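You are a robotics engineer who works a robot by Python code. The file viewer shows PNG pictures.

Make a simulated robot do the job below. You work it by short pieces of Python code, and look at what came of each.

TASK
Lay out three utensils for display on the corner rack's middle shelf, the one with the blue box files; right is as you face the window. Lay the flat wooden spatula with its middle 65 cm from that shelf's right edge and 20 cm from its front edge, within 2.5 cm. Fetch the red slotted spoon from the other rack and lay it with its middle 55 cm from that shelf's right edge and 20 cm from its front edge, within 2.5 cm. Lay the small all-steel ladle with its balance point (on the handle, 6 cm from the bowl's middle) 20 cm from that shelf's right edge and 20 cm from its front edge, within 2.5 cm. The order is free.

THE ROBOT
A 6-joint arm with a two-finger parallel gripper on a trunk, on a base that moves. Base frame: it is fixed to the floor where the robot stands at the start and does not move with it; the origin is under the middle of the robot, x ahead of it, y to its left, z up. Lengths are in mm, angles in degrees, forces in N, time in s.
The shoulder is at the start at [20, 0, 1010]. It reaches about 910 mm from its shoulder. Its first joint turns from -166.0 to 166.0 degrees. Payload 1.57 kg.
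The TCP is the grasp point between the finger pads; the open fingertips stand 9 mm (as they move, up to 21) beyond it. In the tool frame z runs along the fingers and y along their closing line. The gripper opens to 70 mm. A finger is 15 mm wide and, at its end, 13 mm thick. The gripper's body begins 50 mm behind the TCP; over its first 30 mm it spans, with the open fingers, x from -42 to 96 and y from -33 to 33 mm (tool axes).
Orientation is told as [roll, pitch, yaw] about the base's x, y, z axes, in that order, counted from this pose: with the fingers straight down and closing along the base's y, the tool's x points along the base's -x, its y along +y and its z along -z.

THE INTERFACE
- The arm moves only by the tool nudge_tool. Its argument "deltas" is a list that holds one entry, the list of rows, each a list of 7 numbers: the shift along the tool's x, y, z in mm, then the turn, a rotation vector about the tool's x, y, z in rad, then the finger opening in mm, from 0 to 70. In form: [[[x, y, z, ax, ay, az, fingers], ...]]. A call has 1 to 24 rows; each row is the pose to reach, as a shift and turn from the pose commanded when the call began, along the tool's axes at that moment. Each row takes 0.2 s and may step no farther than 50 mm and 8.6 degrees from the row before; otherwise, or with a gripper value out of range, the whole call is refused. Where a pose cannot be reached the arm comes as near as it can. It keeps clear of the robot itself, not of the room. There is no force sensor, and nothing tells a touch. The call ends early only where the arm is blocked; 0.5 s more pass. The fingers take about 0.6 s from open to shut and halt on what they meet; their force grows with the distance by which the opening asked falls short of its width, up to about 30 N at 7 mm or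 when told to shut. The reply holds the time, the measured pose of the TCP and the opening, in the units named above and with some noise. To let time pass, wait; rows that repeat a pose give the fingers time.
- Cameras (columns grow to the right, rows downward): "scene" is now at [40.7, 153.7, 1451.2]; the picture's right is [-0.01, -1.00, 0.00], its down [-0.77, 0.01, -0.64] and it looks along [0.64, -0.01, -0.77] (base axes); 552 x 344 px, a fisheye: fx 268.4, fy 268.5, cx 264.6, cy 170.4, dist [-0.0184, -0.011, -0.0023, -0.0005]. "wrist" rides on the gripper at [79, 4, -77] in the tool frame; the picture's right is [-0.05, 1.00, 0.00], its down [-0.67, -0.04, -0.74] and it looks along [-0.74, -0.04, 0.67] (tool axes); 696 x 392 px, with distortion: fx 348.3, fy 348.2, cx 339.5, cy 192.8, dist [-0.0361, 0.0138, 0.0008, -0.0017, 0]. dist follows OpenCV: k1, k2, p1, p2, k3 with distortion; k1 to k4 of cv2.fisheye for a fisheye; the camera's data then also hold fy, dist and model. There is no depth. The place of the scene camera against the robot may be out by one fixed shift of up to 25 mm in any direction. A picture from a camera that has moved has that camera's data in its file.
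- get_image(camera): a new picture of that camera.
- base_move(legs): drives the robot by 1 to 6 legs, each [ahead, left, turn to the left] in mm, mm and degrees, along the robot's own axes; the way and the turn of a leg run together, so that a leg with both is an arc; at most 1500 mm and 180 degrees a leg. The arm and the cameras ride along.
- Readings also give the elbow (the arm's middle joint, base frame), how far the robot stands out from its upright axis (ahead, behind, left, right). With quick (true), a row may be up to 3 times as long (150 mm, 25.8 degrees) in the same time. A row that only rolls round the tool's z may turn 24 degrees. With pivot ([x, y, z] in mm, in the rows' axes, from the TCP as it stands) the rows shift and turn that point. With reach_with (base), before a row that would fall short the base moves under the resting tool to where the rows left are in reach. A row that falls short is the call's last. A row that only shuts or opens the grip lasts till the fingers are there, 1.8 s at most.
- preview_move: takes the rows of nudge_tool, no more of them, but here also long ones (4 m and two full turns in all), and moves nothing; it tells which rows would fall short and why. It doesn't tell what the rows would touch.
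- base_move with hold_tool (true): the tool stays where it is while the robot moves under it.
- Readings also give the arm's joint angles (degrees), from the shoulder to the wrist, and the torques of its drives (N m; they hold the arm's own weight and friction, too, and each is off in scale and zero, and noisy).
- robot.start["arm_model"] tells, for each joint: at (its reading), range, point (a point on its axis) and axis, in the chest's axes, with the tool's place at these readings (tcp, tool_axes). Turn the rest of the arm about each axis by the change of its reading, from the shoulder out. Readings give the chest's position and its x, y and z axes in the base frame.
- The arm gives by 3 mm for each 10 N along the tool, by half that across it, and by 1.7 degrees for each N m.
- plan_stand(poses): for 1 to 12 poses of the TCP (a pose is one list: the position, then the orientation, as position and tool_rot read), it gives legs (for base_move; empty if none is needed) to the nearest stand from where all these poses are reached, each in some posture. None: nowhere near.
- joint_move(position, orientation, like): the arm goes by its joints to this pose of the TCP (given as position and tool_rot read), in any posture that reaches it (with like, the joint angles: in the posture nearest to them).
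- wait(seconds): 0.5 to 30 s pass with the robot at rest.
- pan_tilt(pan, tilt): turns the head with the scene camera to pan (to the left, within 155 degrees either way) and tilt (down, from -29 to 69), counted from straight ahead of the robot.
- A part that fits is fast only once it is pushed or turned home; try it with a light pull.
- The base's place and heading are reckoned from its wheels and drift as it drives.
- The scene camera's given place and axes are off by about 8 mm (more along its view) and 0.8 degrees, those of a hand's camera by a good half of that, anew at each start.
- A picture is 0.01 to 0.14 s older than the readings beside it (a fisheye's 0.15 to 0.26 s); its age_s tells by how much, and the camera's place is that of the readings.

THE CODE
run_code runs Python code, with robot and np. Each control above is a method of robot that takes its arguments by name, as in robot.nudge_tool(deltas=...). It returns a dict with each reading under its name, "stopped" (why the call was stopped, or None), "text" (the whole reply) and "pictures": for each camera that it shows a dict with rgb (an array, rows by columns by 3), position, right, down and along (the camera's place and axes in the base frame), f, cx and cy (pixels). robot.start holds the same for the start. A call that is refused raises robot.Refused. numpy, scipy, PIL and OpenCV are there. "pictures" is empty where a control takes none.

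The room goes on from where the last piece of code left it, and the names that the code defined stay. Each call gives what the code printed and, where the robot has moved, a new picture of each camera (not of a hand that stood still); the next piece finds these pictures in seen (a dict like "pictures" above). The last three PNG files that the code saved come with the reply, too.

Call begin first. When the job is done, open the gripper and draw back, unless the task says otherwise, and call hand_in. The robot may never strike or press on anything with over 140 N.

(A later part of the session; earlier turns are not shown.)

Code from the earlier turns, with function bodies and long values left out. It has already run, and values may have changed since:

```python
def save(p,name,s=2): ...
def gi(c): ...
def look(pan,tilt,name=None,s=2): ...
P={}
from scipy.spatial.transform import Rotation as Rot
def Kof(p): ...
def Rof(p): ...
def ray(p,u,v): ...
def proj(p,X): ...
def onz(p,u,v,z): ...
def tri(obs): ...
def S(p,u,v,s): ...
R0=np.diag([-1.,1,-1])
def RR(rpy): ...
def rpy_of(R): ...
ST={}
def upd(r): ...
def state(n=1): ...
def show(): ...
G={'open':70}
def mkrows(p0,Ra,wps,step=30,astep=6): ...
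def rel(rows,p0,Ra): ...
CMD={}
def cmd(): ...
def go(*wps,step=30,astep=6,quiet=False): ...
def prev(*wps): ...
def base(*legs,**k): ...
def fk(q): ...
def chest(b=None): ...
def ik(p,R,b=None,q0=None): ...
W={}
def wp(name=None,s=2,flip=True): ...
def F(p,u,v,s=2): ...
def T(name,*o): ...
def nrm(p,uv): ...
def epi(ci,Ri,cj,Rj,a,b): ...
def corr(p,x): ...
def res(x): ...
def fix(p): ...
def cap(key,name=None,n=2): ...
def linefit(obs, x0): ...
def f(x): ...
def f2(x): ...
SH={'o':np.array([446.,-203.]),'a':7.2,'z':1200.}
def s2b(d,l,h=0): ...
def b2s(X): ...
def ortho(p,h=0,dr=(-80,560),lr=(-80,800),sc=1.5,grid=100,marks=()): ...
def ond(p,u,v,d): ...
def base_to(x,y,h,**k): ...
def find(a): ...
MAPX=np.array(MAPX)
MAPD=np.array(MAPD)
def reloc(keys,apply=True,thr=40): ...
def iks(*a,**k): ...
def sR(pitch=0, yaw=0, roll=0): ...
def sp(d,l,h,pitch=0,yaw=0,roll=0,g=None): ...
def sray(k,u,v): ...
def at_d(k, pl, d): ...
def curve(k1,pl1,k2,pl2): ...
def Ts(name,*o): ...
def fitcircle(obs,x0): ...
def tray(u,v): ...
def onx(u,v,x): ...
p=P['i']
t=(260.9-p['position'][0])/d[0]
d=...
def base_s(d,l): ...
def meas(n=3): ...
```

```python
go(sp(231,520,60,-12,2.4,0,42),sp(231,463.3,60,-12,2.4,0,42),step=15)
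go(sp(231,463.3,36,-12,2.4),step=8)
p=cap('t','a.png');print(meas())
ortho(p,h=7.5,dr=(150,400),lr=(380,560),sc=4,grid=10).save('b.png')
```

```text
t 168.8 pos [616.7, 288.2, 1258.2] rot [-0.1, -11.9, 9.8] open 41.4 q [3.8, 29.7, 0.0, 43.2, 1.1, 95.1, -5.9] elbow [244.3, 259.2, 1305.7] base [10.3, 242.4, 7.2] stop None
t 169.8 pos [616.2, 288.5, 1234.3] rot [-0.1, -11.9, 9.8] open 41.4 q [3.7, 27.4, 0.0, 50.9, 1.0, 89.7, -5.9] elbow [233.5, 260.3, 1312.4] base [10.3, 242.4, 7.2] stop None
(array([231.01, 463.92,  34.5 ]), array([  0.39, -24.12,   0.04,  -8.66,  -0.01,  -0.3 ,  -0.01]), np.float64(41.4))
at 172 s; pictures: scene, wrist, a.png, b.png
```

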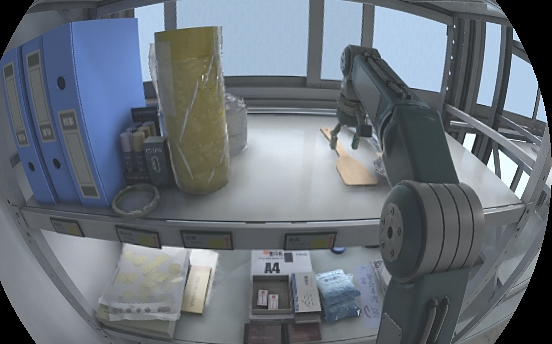

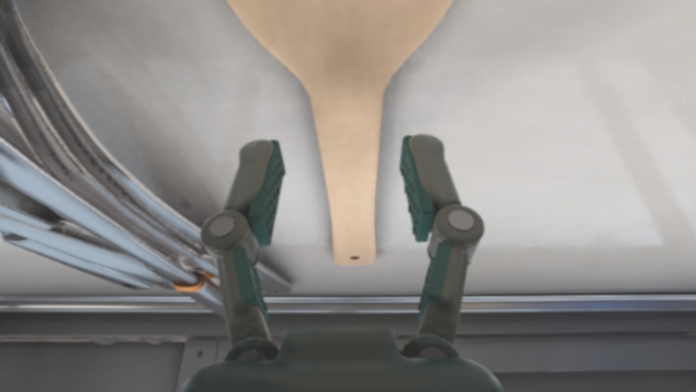

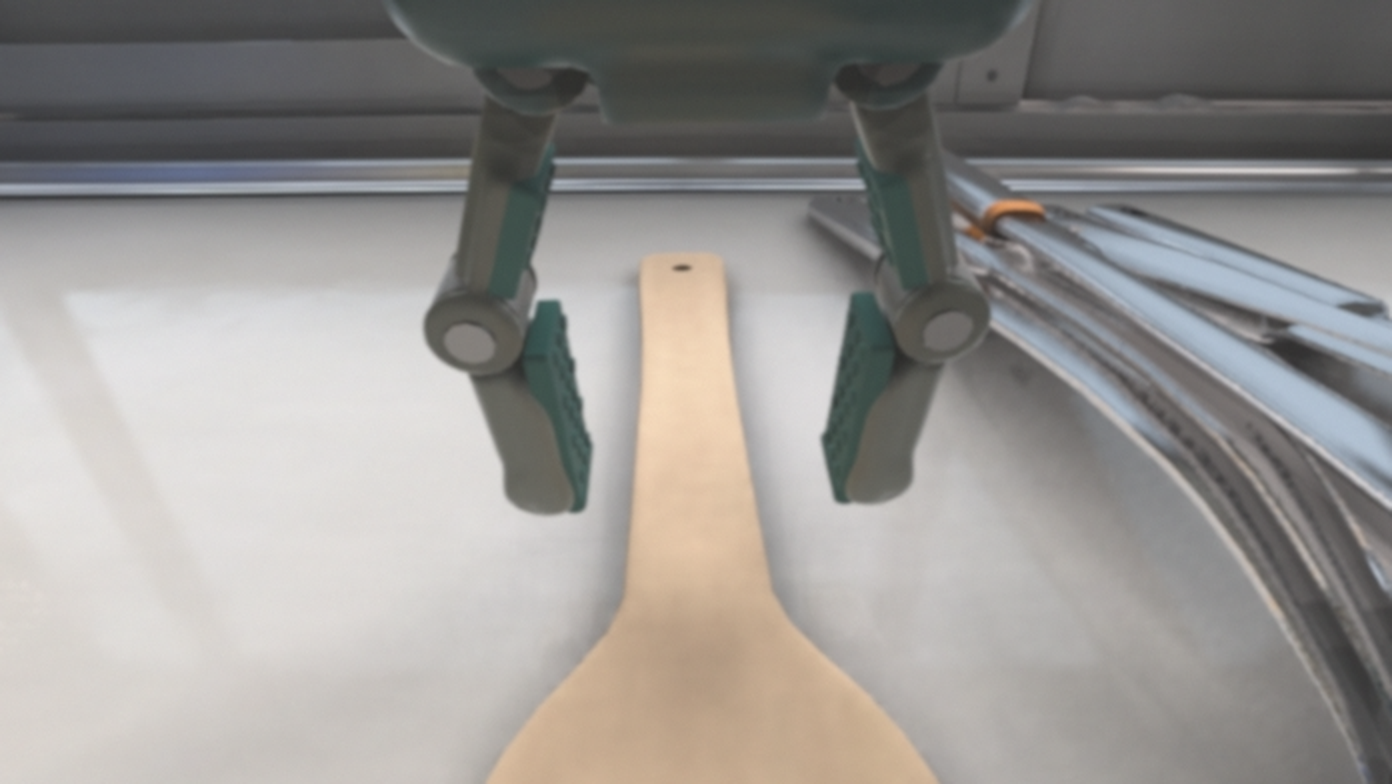

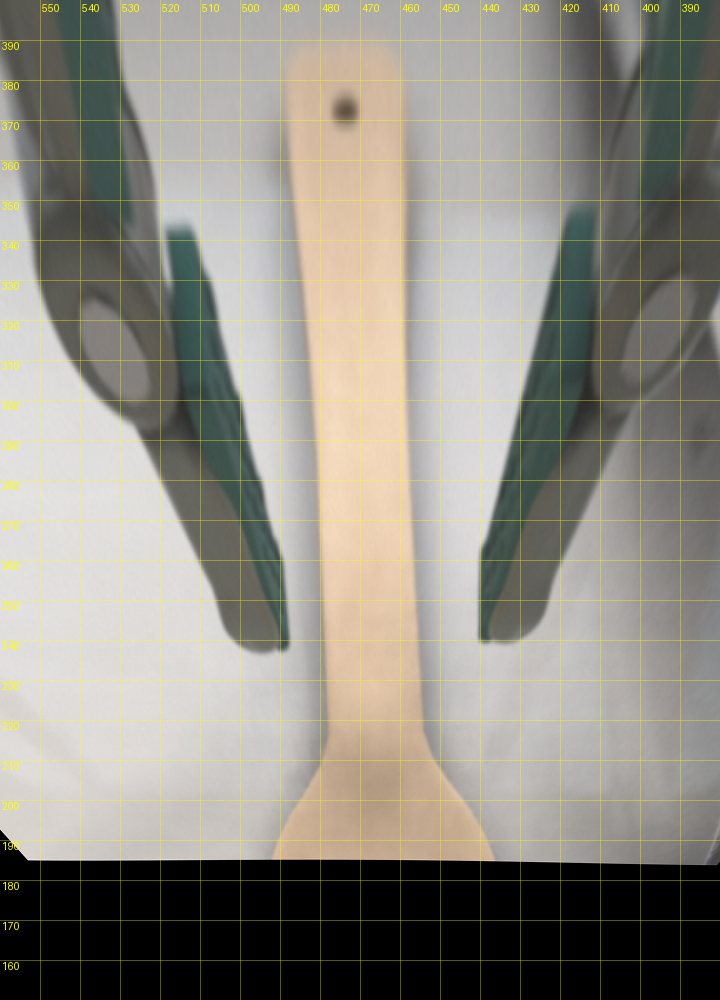

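```python
go(sp(231,466.6,30,-12,2.6),sp(231,466.6,22.6,-12,2.6),step=5);print(meas())
def grip(g,n=1):
    p0,Ra=cmd();G['open']=g
    r=upd(robot.nudge_tool(deltas=[[[0,0,0,0,0,0,float(g)]]*n]));return r
grip(28);grip(20);grip(0,2);print(meas())
cap('u','a.png')
go(sp(231,468,32,-12,2.6),step=4);print(meas());cap('v','b.png')
P['k']=gi('scene');save(P['k'],'c.png',3)
```

```text
t 173.5 pos [616.0, 292.7, 1221.8] rot [-0.1, -11.9, 9.8] open 41.4 q [3.3, 26.5, 0.0, 54.5, 1.0, 87.0, -5.5] elbow [226.5, 259.0, 1319.3] base [10.4, 242.4, 7.2] stop None
(array([231.56, 467.95,  21.93]), array([  0.37, -23.88,   0.07,  -8.83,  -0.01,  -0.29,  -0.02]), np.float64(41.4))
(array([232.05, 467.02,  21.7 ]), array([  0.56, -22.46,   0.07,  -8.17,  -0.21,  -0.22,  -0.01]), np.float64(24.7))
t 180.4 pos [615.0, 293.2, 1229.8] rot [-0.2, -11.6, 10.1] open 24.7 q [3.1, 27.1, 0.0, 52.1, 0.9, 89.0, -5.9] elbow [229.2, 262.3, 1314.3] base [10.4, 242.4, 7.2] stop None
(array([230.58, 468.65,  29.57]), array([  0.41, -24.41,   0.01,  -8.88,  -0.01,  -0.32,  -0.02]), np.float64(24.7))
at 183 s; pictures: scene, wrist, a.png, b.png, c.png
```

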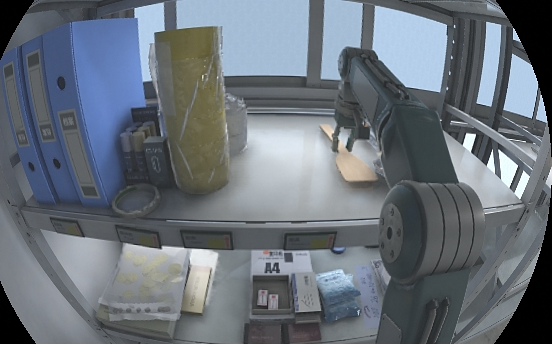

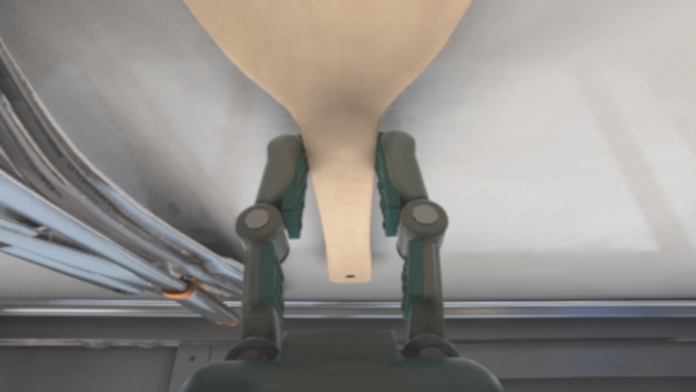

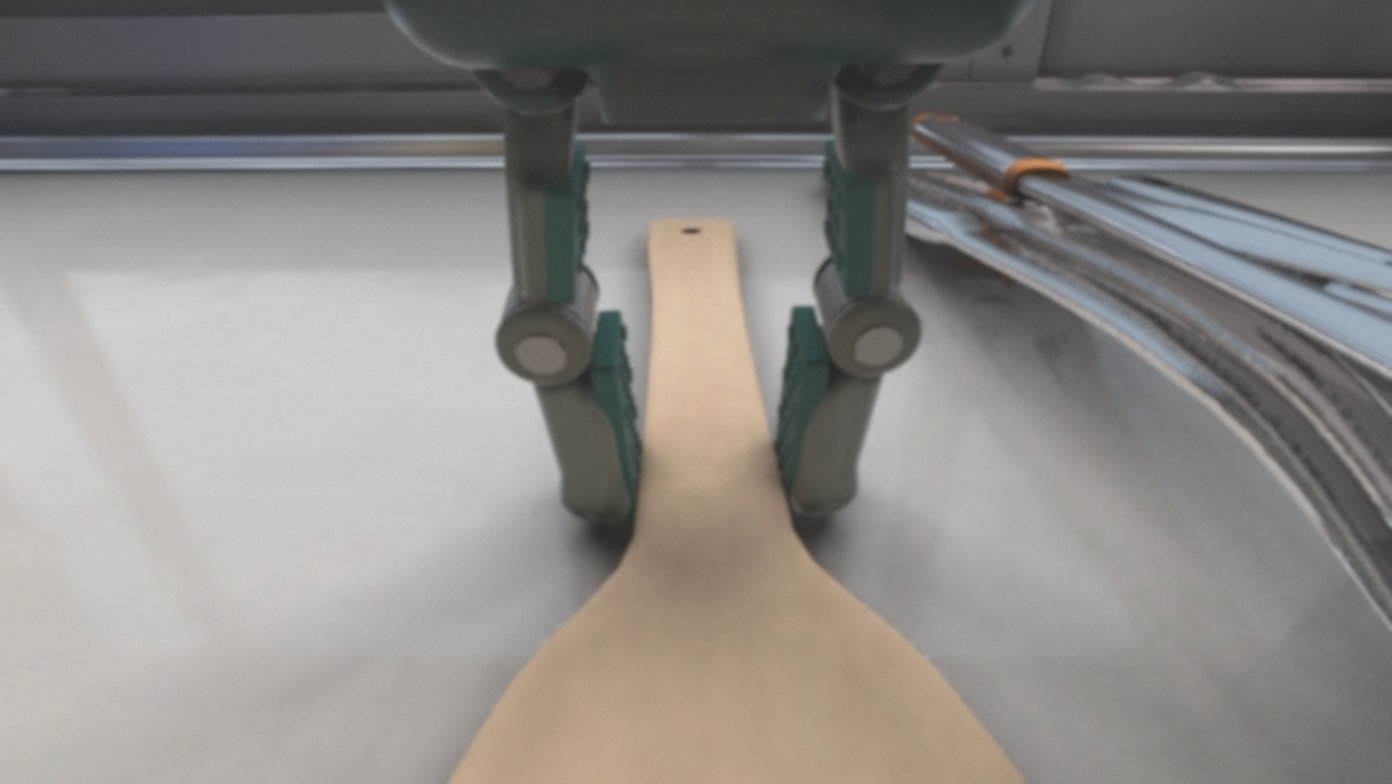

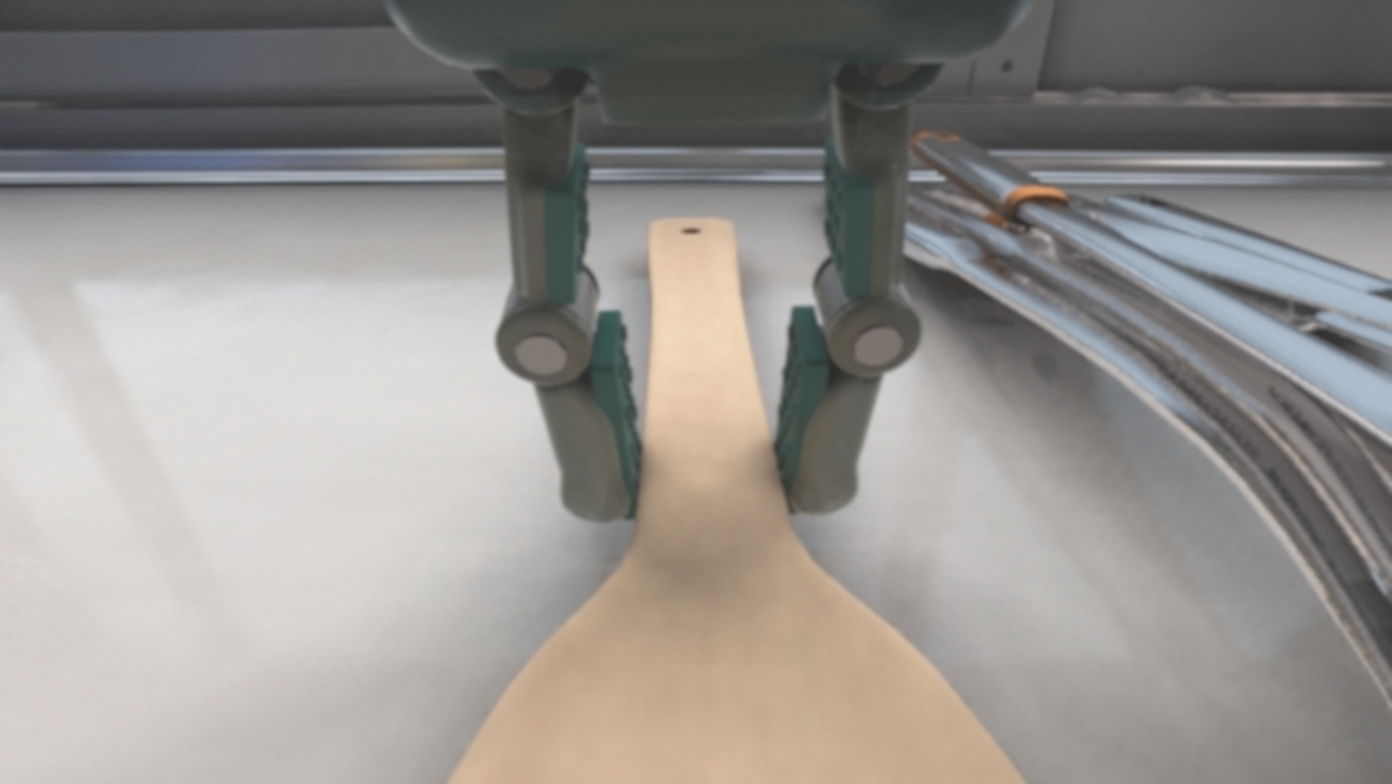

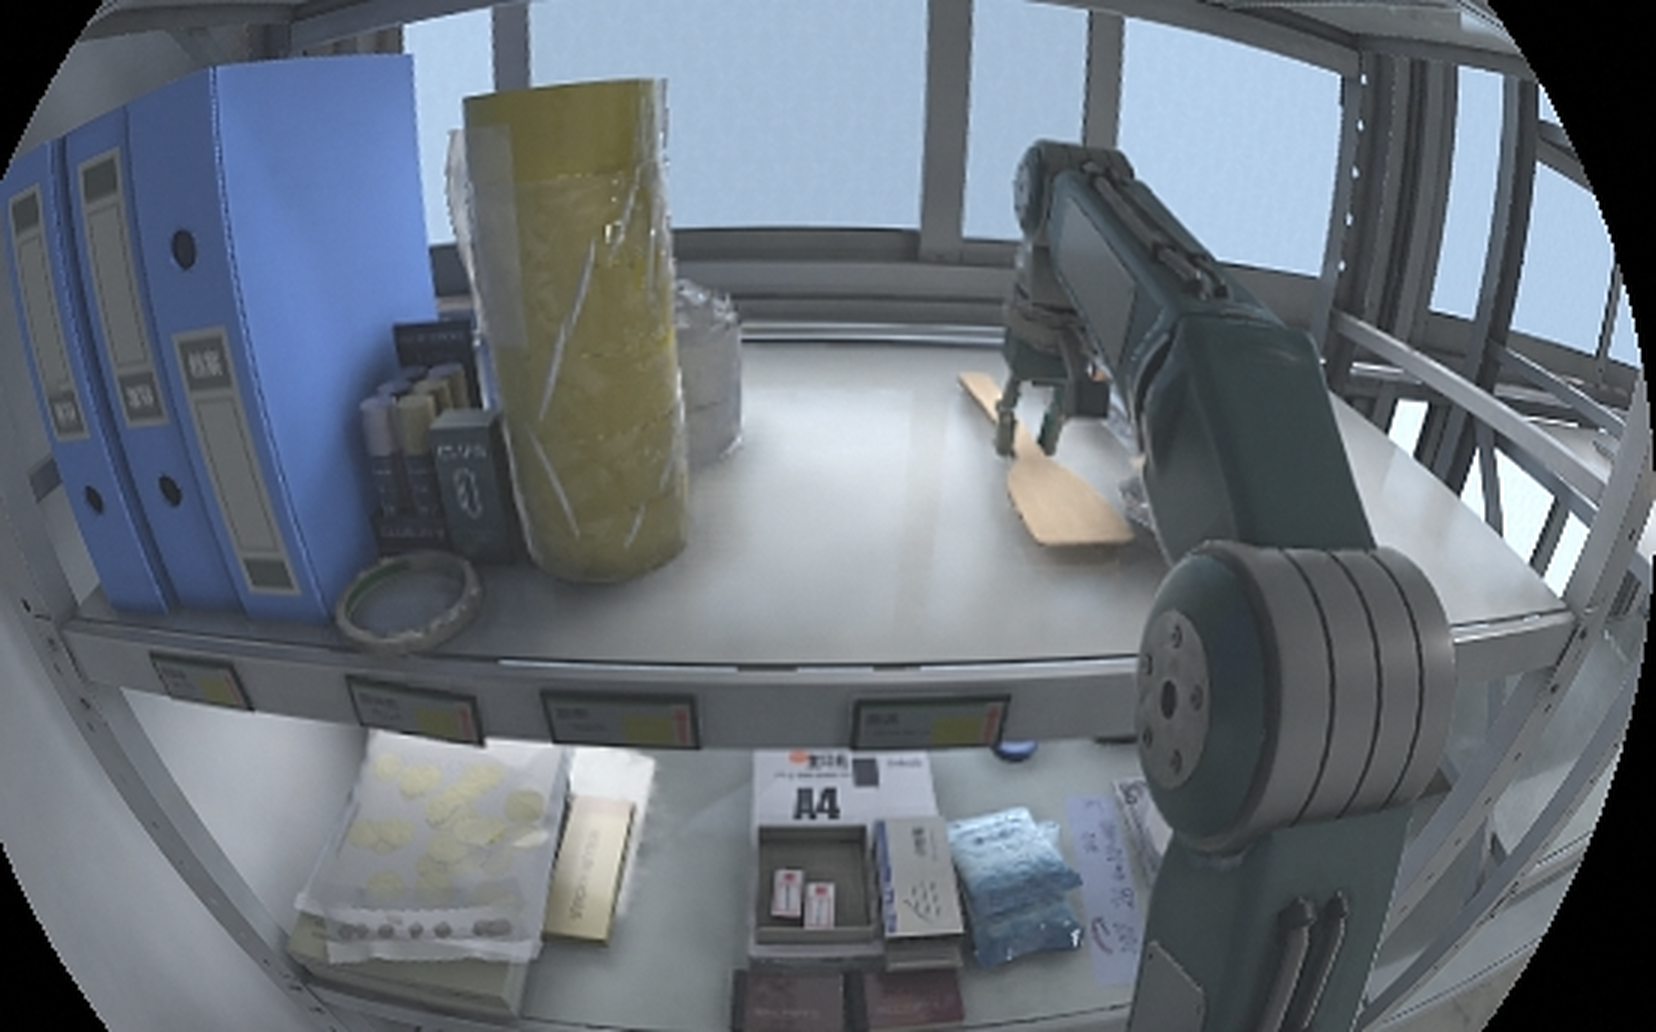

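```python
go(sp(228,490,36,-12,2.6),sp(191,600,42,-12,0),step=10)
go(sp(191,630,38,-12,0),step=6)
cap('w','a.png');P['l']=gi('scene');save(P['l'],'b.png',3)
```

```text
t 187.0 pos [558.1, 418.2, 1241.6] rot [0.2, -12.0, 7.4] open 24.7 q [-11.3, 21.0, 0.0, 59.6, -2.1, 87.5, 11.1] elbow [186.2, 298.1, 1333.5] base [10.4, 242.4, 7.2] stop None
t 188.7 pos [554.8, 447.4, 1237.2] rot [0.2, -12.0, 7.4] open 24.7 q [-14.6, 22.0, 0.0, 58.9, -2.8, 87.4, 14.3] elbow [192.7, 310.6, 1331.8] base [10.4, 242.4, 7.2] stop None
at 190 s; pictures: scene, wrist, a.png, b.png
```

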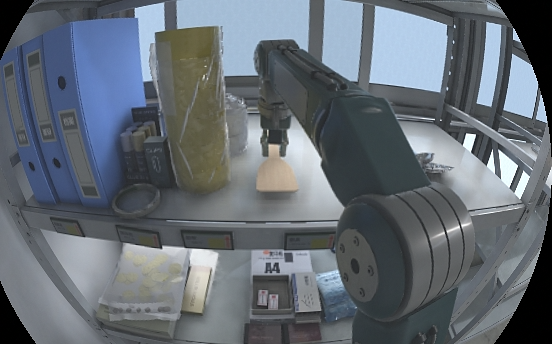

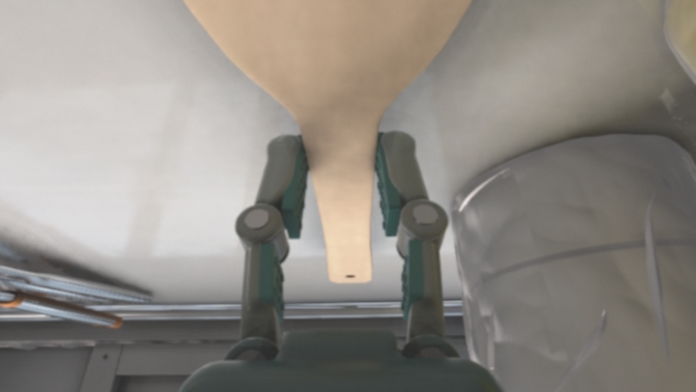

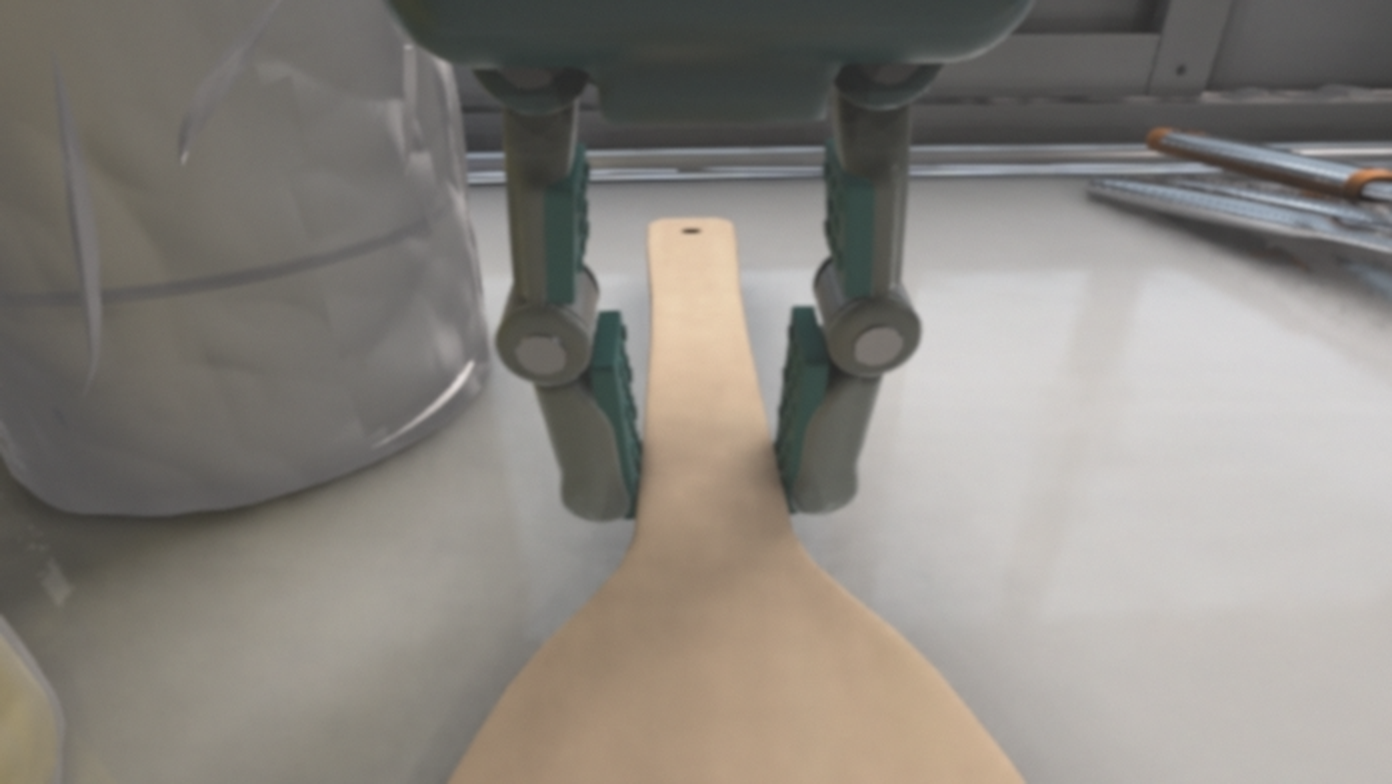

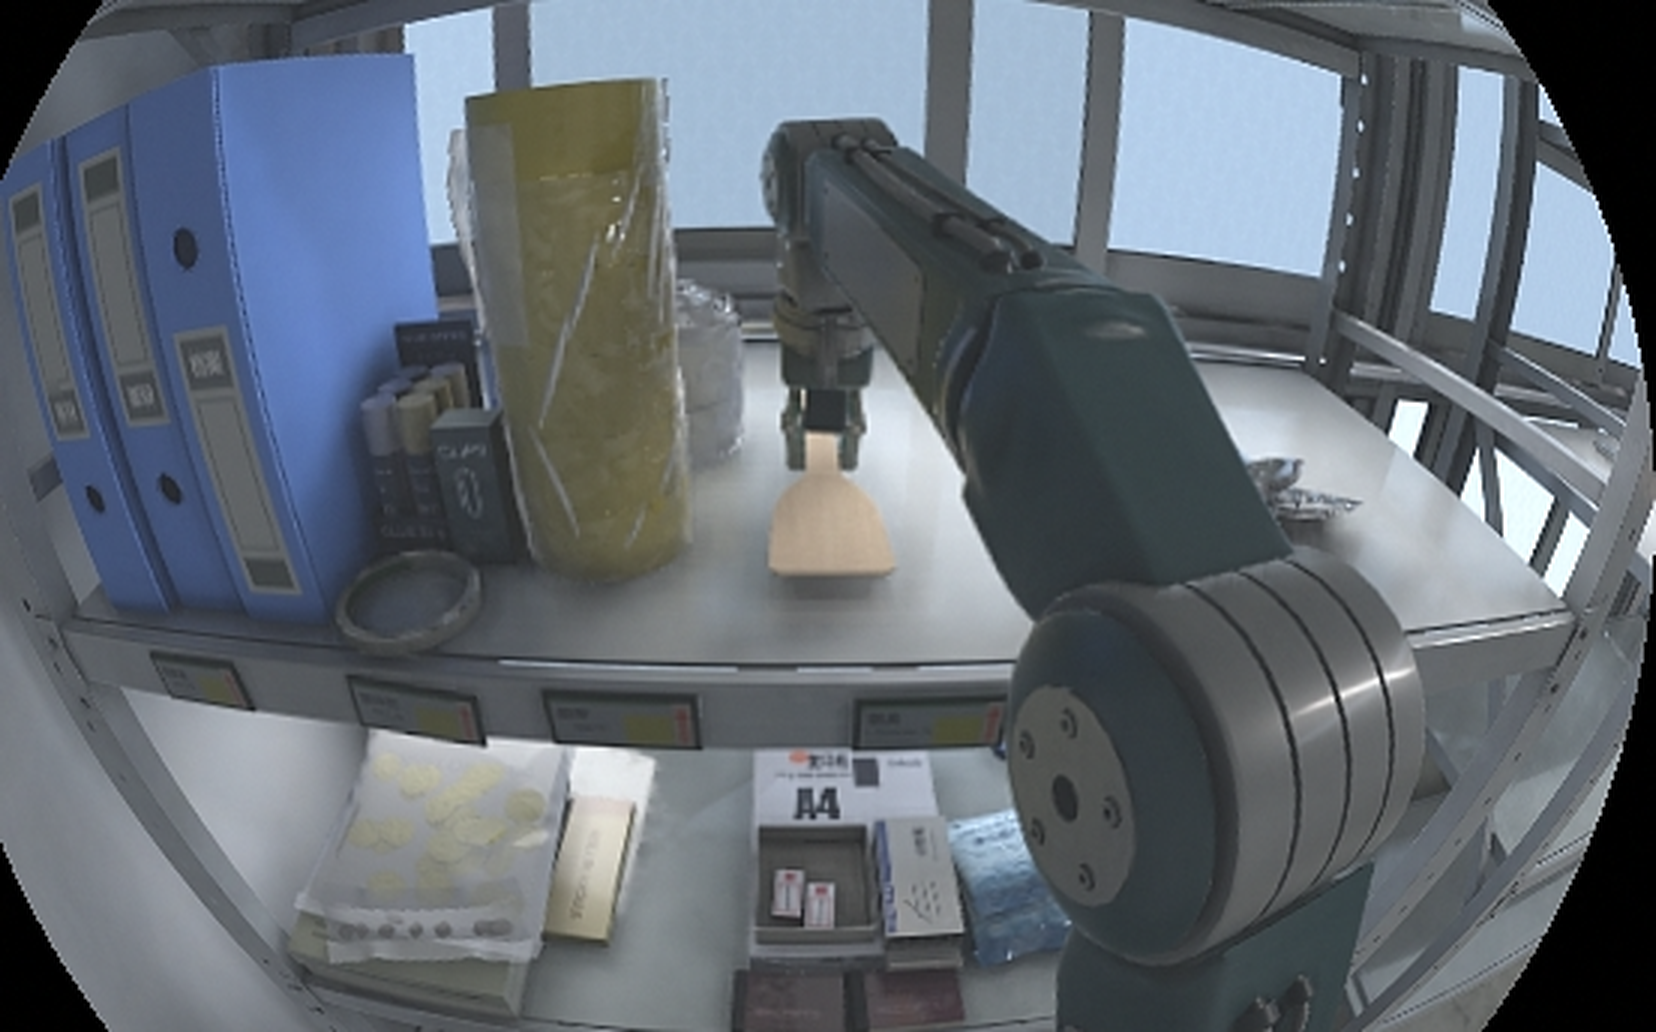

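```python
go(sp(191,649,34,-12,0),sp(191,649,25,-12,0),step=4);m0=meas();print(m0)
for h in (23.5,22.5,21.5,20.5):
    go(sp(191,649,h,-12,0),quiet=True);m=meas();print(h,m)
    if m[1][1]-m0[1][1]>0.9: break
grip(24);grip(30);grip(38);print(meas(1))
go(sp(189,649,45,-12,0),step=6)
go(sp(170,630,70,-12,0),sp(60,600,100,-12,0),sp(20,620,110,-8,0,0,70),step=15)
p=cap('x','a.png');ortho(p,h=7,dr=(-30,420),lr=(400,800),sc=2.5,grid=50).save('b.png')
```

```text
t 191.5 pos [551.6, 467.3, 1222.7] rot [0.2, -12.0, 7.4] open 24.7 q [-16.6, 22.4, 0.0, 60.4, -3.2, 85.6, 16.4] elbow [189.5, 317.5, 1330.7] base [10.4, 242.4, 7.2] stop None
(array([190.24, 649.52,  23.1 ]), array([  0.36, -22.74,   0.05,  -9.08,  -0.14,  -0.3 ,  -0.01]), np.float64(24.7))
23.5 (array([190.56, 648.91,  22.43]), array([  0.38, -22.77,   0.03,  -9.12,  -0.12,  -0.32,  -0.01]), np.float64(24.7))
22.5 (array([190.41, 649.3 ,  20.9 ]), array([  0.17, -21.32,   0.08,  -8.28,   0.02,  -0.39,   0.  ]), np.float64(24.7))
(array([190.91, 649.23,  21.1 ]), array([  0.35, -22.59,   0.06,  -8.96,  -0.13,  -0.29,   0.  ]), np.float64(37.6))
t 201.0 pos [549.5, 466.3, 1242.8] rot [-0.2, -12.1, 7.6] open 37.6 q [-16.8, 23.0, 0.0, 56.3, -3.6, 89.0, 16.3] elbow [192.5, 321.7, 1327.7] base [10.4, 242.4, 7.2] stop None
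t 204.4 pos [386.0, 416.1, 1308.4] rot [0.0, -8.2, 7.5] open 69.8 q [-19.5, -1.7, 0.0, 77.2, -2.7, 96.7, 18.8] elbow [56.2, 258.7, 1372.2] base [10.3, 242.4, 7.2] stop None
at 205 s; pictures: scene, wrist, a.png, b.png
```

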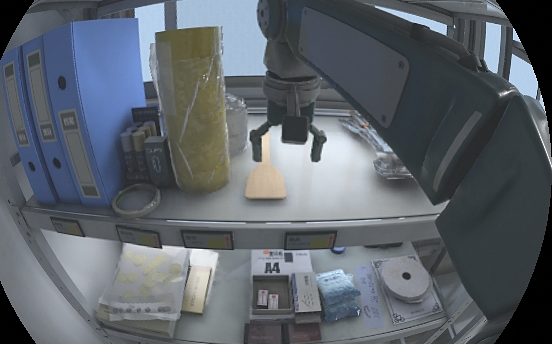

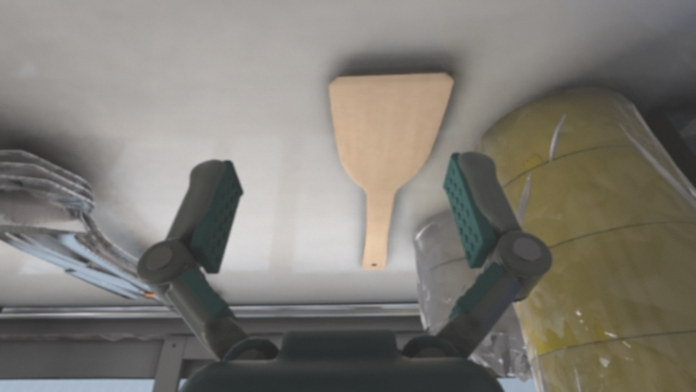

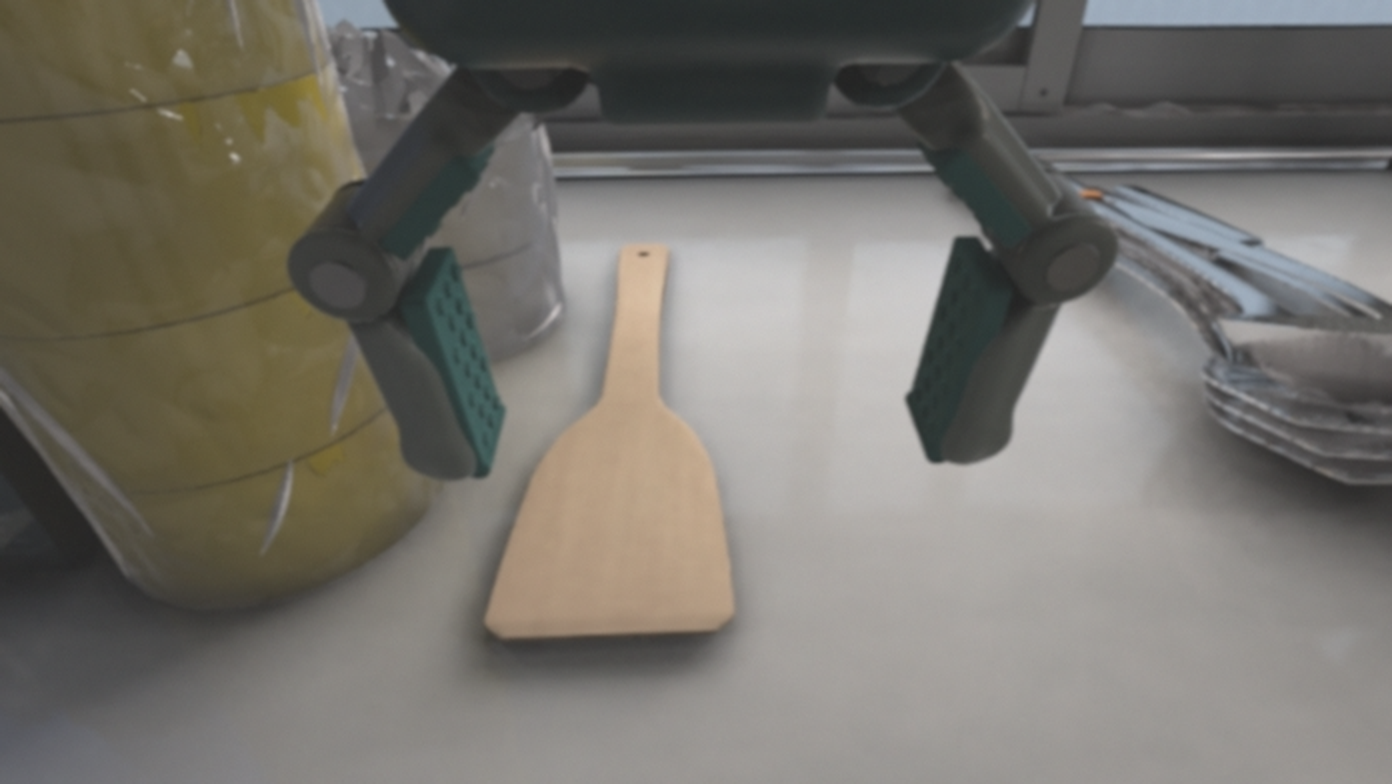

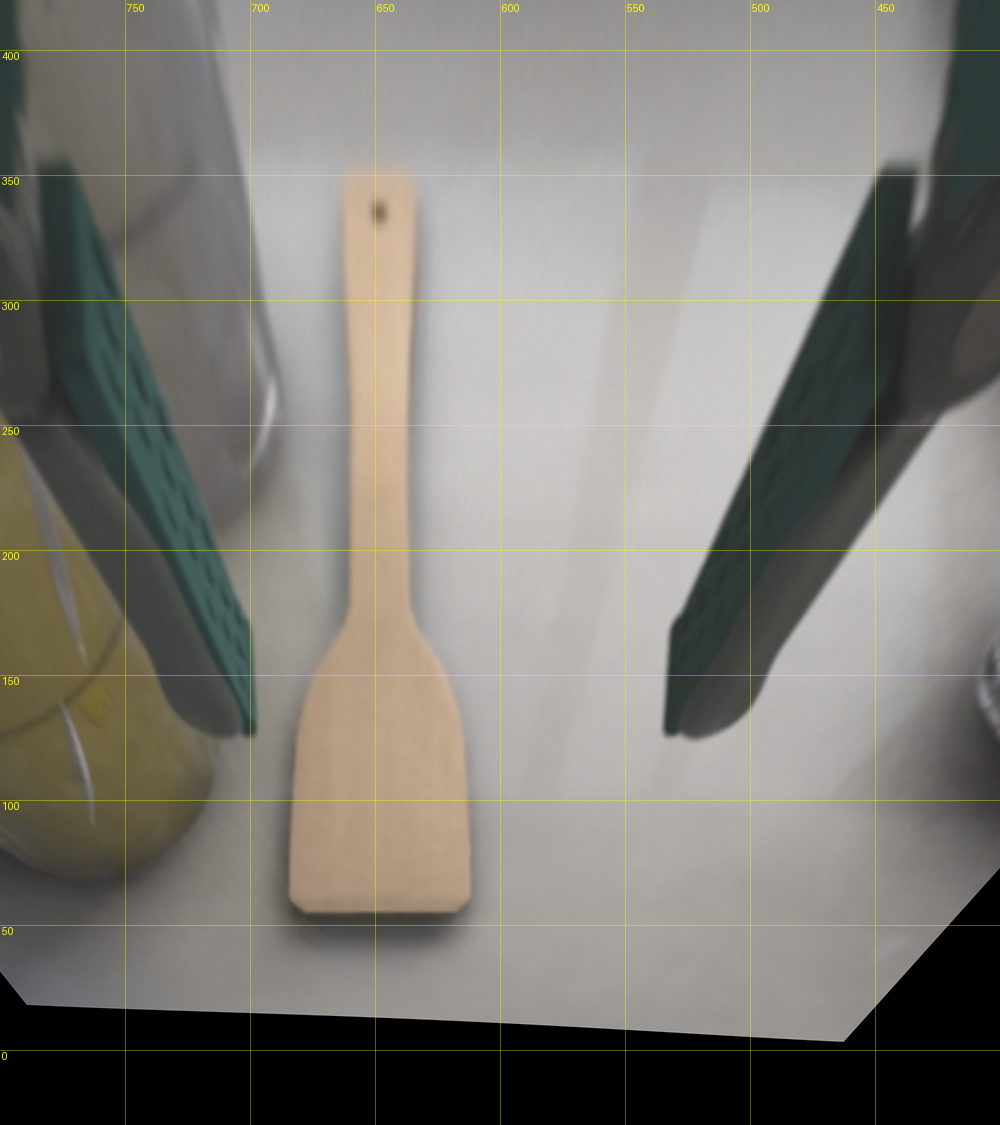

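```python
keep=~((MAPX[:,2]>-5)&(MAPX[:,2]<20)&(MAPX[:,1]>420)&(MAPX[:,1]<510)&(MAPX[:,0]>70)&(MAPX[:,0]<410));MAPX=MAPX[keep];MAPD=MAPD[keep]
go(sp(-40,560,115,-4),sp(-100,490,120,0),step=20)
base_s(-372,275)
robot.wait(seconds=1);CMD.clear()
go(sp(-70,230,120,0),step=20);cap('y')
go(sp(-50,330,115,-8),step=20);cap('z');reloc(['y']);reloc(['z']);reloc(['y','z'])
print(b2s(ST['robot x, y, heading'])[:2])
go(sp(80,290,105,0),sp(190,290,90,-10),step=20);cap('A','a.png')
ortho(W['y'],h=0,dr=(-60,400),lr=(-60,500),sc=2,grid=50).save('b.png')
```

```text
t 208.5 pos [285.2, 270.1, 1320.3] rot [0.2, 0.1, 7.5] open 69.8 q [2.2, -18.0, 0.0, 90.1, 0.2, 108.0, -2.3] elbow [-43.6, 239.7, 1368.5] base [10.4, 242.4, 7.2] stop None
[   4.3 -221.2    0.2]
t 210.8 pos [318.3, 43.3, 1321.9] rot [0.4, 0.0, 7.7] open 69.8 q [2.3, -18.0, 0.0, 90.1, 0.2, 108.0, -2.3] elbow [-12.0, 17.1, 1365.2] base [45.6, 19.6, 7.3] stop None
base in shelf frame [-369.31  270.75]
t 213.9 pos [348.5, 18.9, 1319.2] rot [-0.2, 0.2, 7.3] open 69.8 q [8.7, -13.7, 0.0, 86.8, -0.2, 107.0, -8.4] elbow [15.3, 25.2, 1370.5] base [45.9, 22.3, 7.6] stop None
t 216.8 pos [355.7, 119.1, 1313.1] rot [0.2, -7.8, 7.0] open 69.8 q [-11.5, -14.6, 0.0, 88.7, -1.4, 98.2, 11.6] elbow [11.3, 2.2, 1371.5] base [45.8, 22.3, 7.6] stop None
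reloc [ 446.93 -200.42    7.61] n 112 inl 0.82 was [ 446.71 -201.32] 7.401126865982383
reloc [ 446.63 -204.36    7.54] n 19 inl 0.97 was [ 446.93 -200.42] 7.609696443207455
reloc [ 446.48 -200.52    7.55] n 131 inl 0.79 was [ 446.63 -204.36] 7.543263483834803
[-367.9   273.65]
t 221.6 pos [597.9, 112.0, 1288.6] rot [0.0, -9.9, 7.3] open 69.8 q [-1.8, 23.5, 0.0, 47.5, -0.2, 99.0, 1.9] elbow [243.3, 54.9, 1327.0] base [45.8, 22.4, 7.6] stop None
at 223 s; pictures: scene, wrist, a.png, b.png
```

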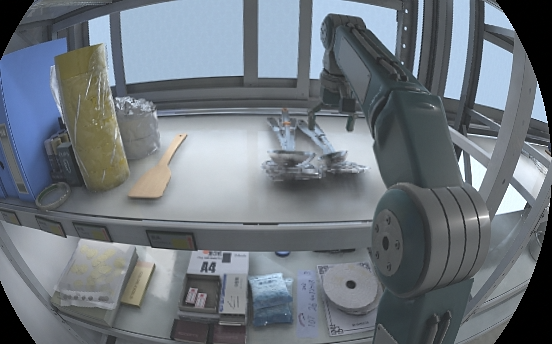

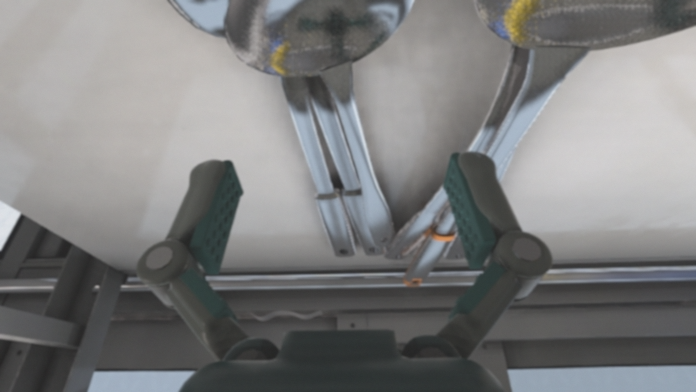

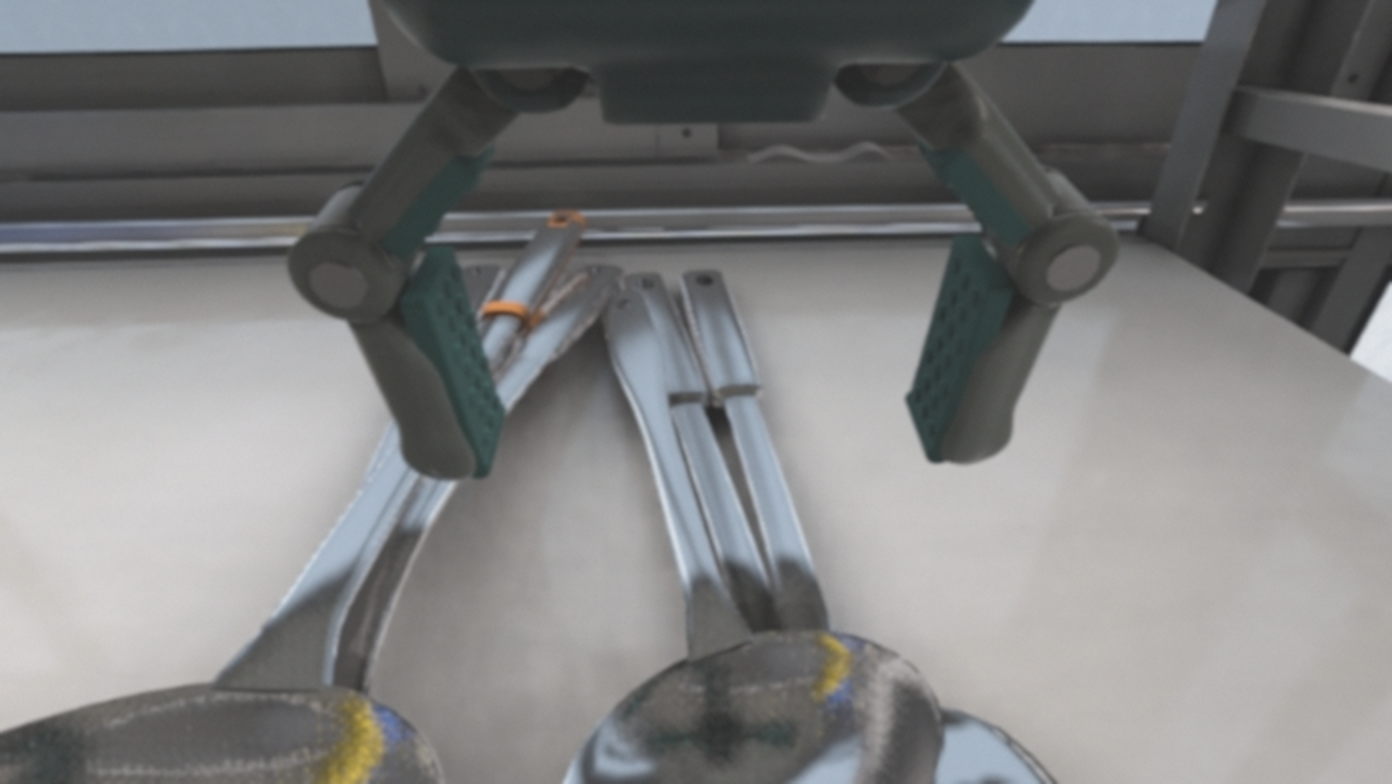

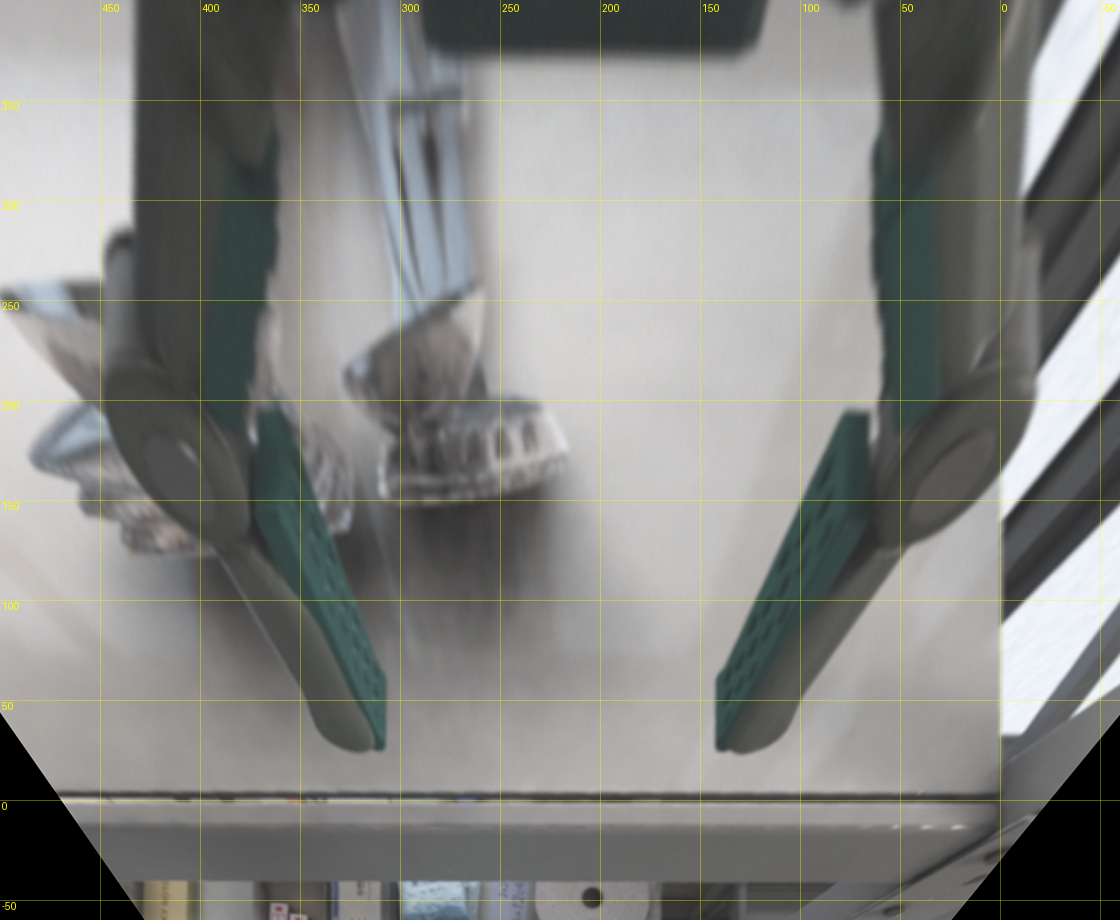

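```python
def onh(k,u,v,h): return b2s(onz(*F(W[k],u,v),SH['z']+h))
print('hole',onh('A',624,302,14.6),onh('A',647,283,14),onh('A',705,280,14.4))
print('L',onh('A',688,610,24.5),onh('A',680,570,24.2),onh('A',667,515,23.5));print('R',onh('A',728,595,27.7),onh('A',712,555,27.2),onh('A',696,510,26.7))
def tR(yaw=0,roll=0,pitch=0):
    # roll about the utensil's own horizontal axis, then pitch, then yaw
    return Rot.from_euler('xyz',[roll,pitch,yaw+SH['a']],degrees=True).as_matrix()@R0
def gp(d,l,h,yaw,roll,pitch,zt,g=None):
    R=tR(yaw,roll,pitch);return [s2b(d,l,h)-zt*R[:,2],R]+([g] if g is not None else [])
for w in (gp(228,293,26,9,-11,0,11),gp(222,293,50,9,-11,0,11),gp(205,290,70,9,-11,-3,11),gp(197,193,60,15,0,0,11),gp(197,193,14,15,0,0,11)):
    print(b2s(w[0]),ik(*w)[:2])
go(gp(205,293,75,9,-11,-3,11,24),gp(226,293,50,9,-11,0,11,24),step=10,astep=3)
p=cap('B','a.png');print(meas(2));ortho(p,h=26,dr=(150,420),lr=(220,380),sc=4,grid=10).save('b.png')
P['m']=gi('scene');save(P['m'],'c.png',3)
```

```text
hole [399.26 320.58  14.6 ] [422.8  310.54  14.  ] [423.68 281.62  14.4 ]
L [206.27 294.61  24.5 ] [219.   296.27  24.2 ] [239.87 299.51  23.5 ]
R [207.32 285.45  27.7 ] [220.6  288.39  27.2 ] [237.79 291.73  26.7 ]
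[227.67 295.07  36.8 ] (array([ -5.95,  35.03,   0.  ,  38.22, -11.42, 105.8 ,  -6.27]), 0.0)
[221.67 295.07  60.8 ] (array([ -6.02,  37.12,   0.  ,  30.32, -11.82, 111.51,  -7.45]), 0.0)
[204.11 291.98  80.78] (array([ -5.83,  30.78,   0.  ,  37.77, -11.35, 107.47,  -6.69]), 0.0)
[197. 193.  71.] (array([  8.27,  33.55,   0.  ,  34.13,   0.01, 112.28, -23.29]), 0.0)
[197. 193.  25.] (array([  8.27,  28.09,   0.  ,  51.13,   0.01, 100.74, -23.29]), 0.0)
t 225.1 pos [633.2, 121.3, 1261.1] rot [-10.8, 0.1, 16.3] open 23.6 q [-5.7, 40.8, 0.0, 23.2, -11.8, 114.8, -8.3] elbow [324.5, 84.5, 1256.7] base [45.9, 22.4, 7.6] stop None
(array([227.51, 294.58,  60.8 ]), array([  0.37, -26.79,   0.06,  -7.49,  -0.35,   0.02,  -0.01]), np.float64(23.6))
at 227 s; pictures: scene, wrist, a.png, b.png, c.png
```

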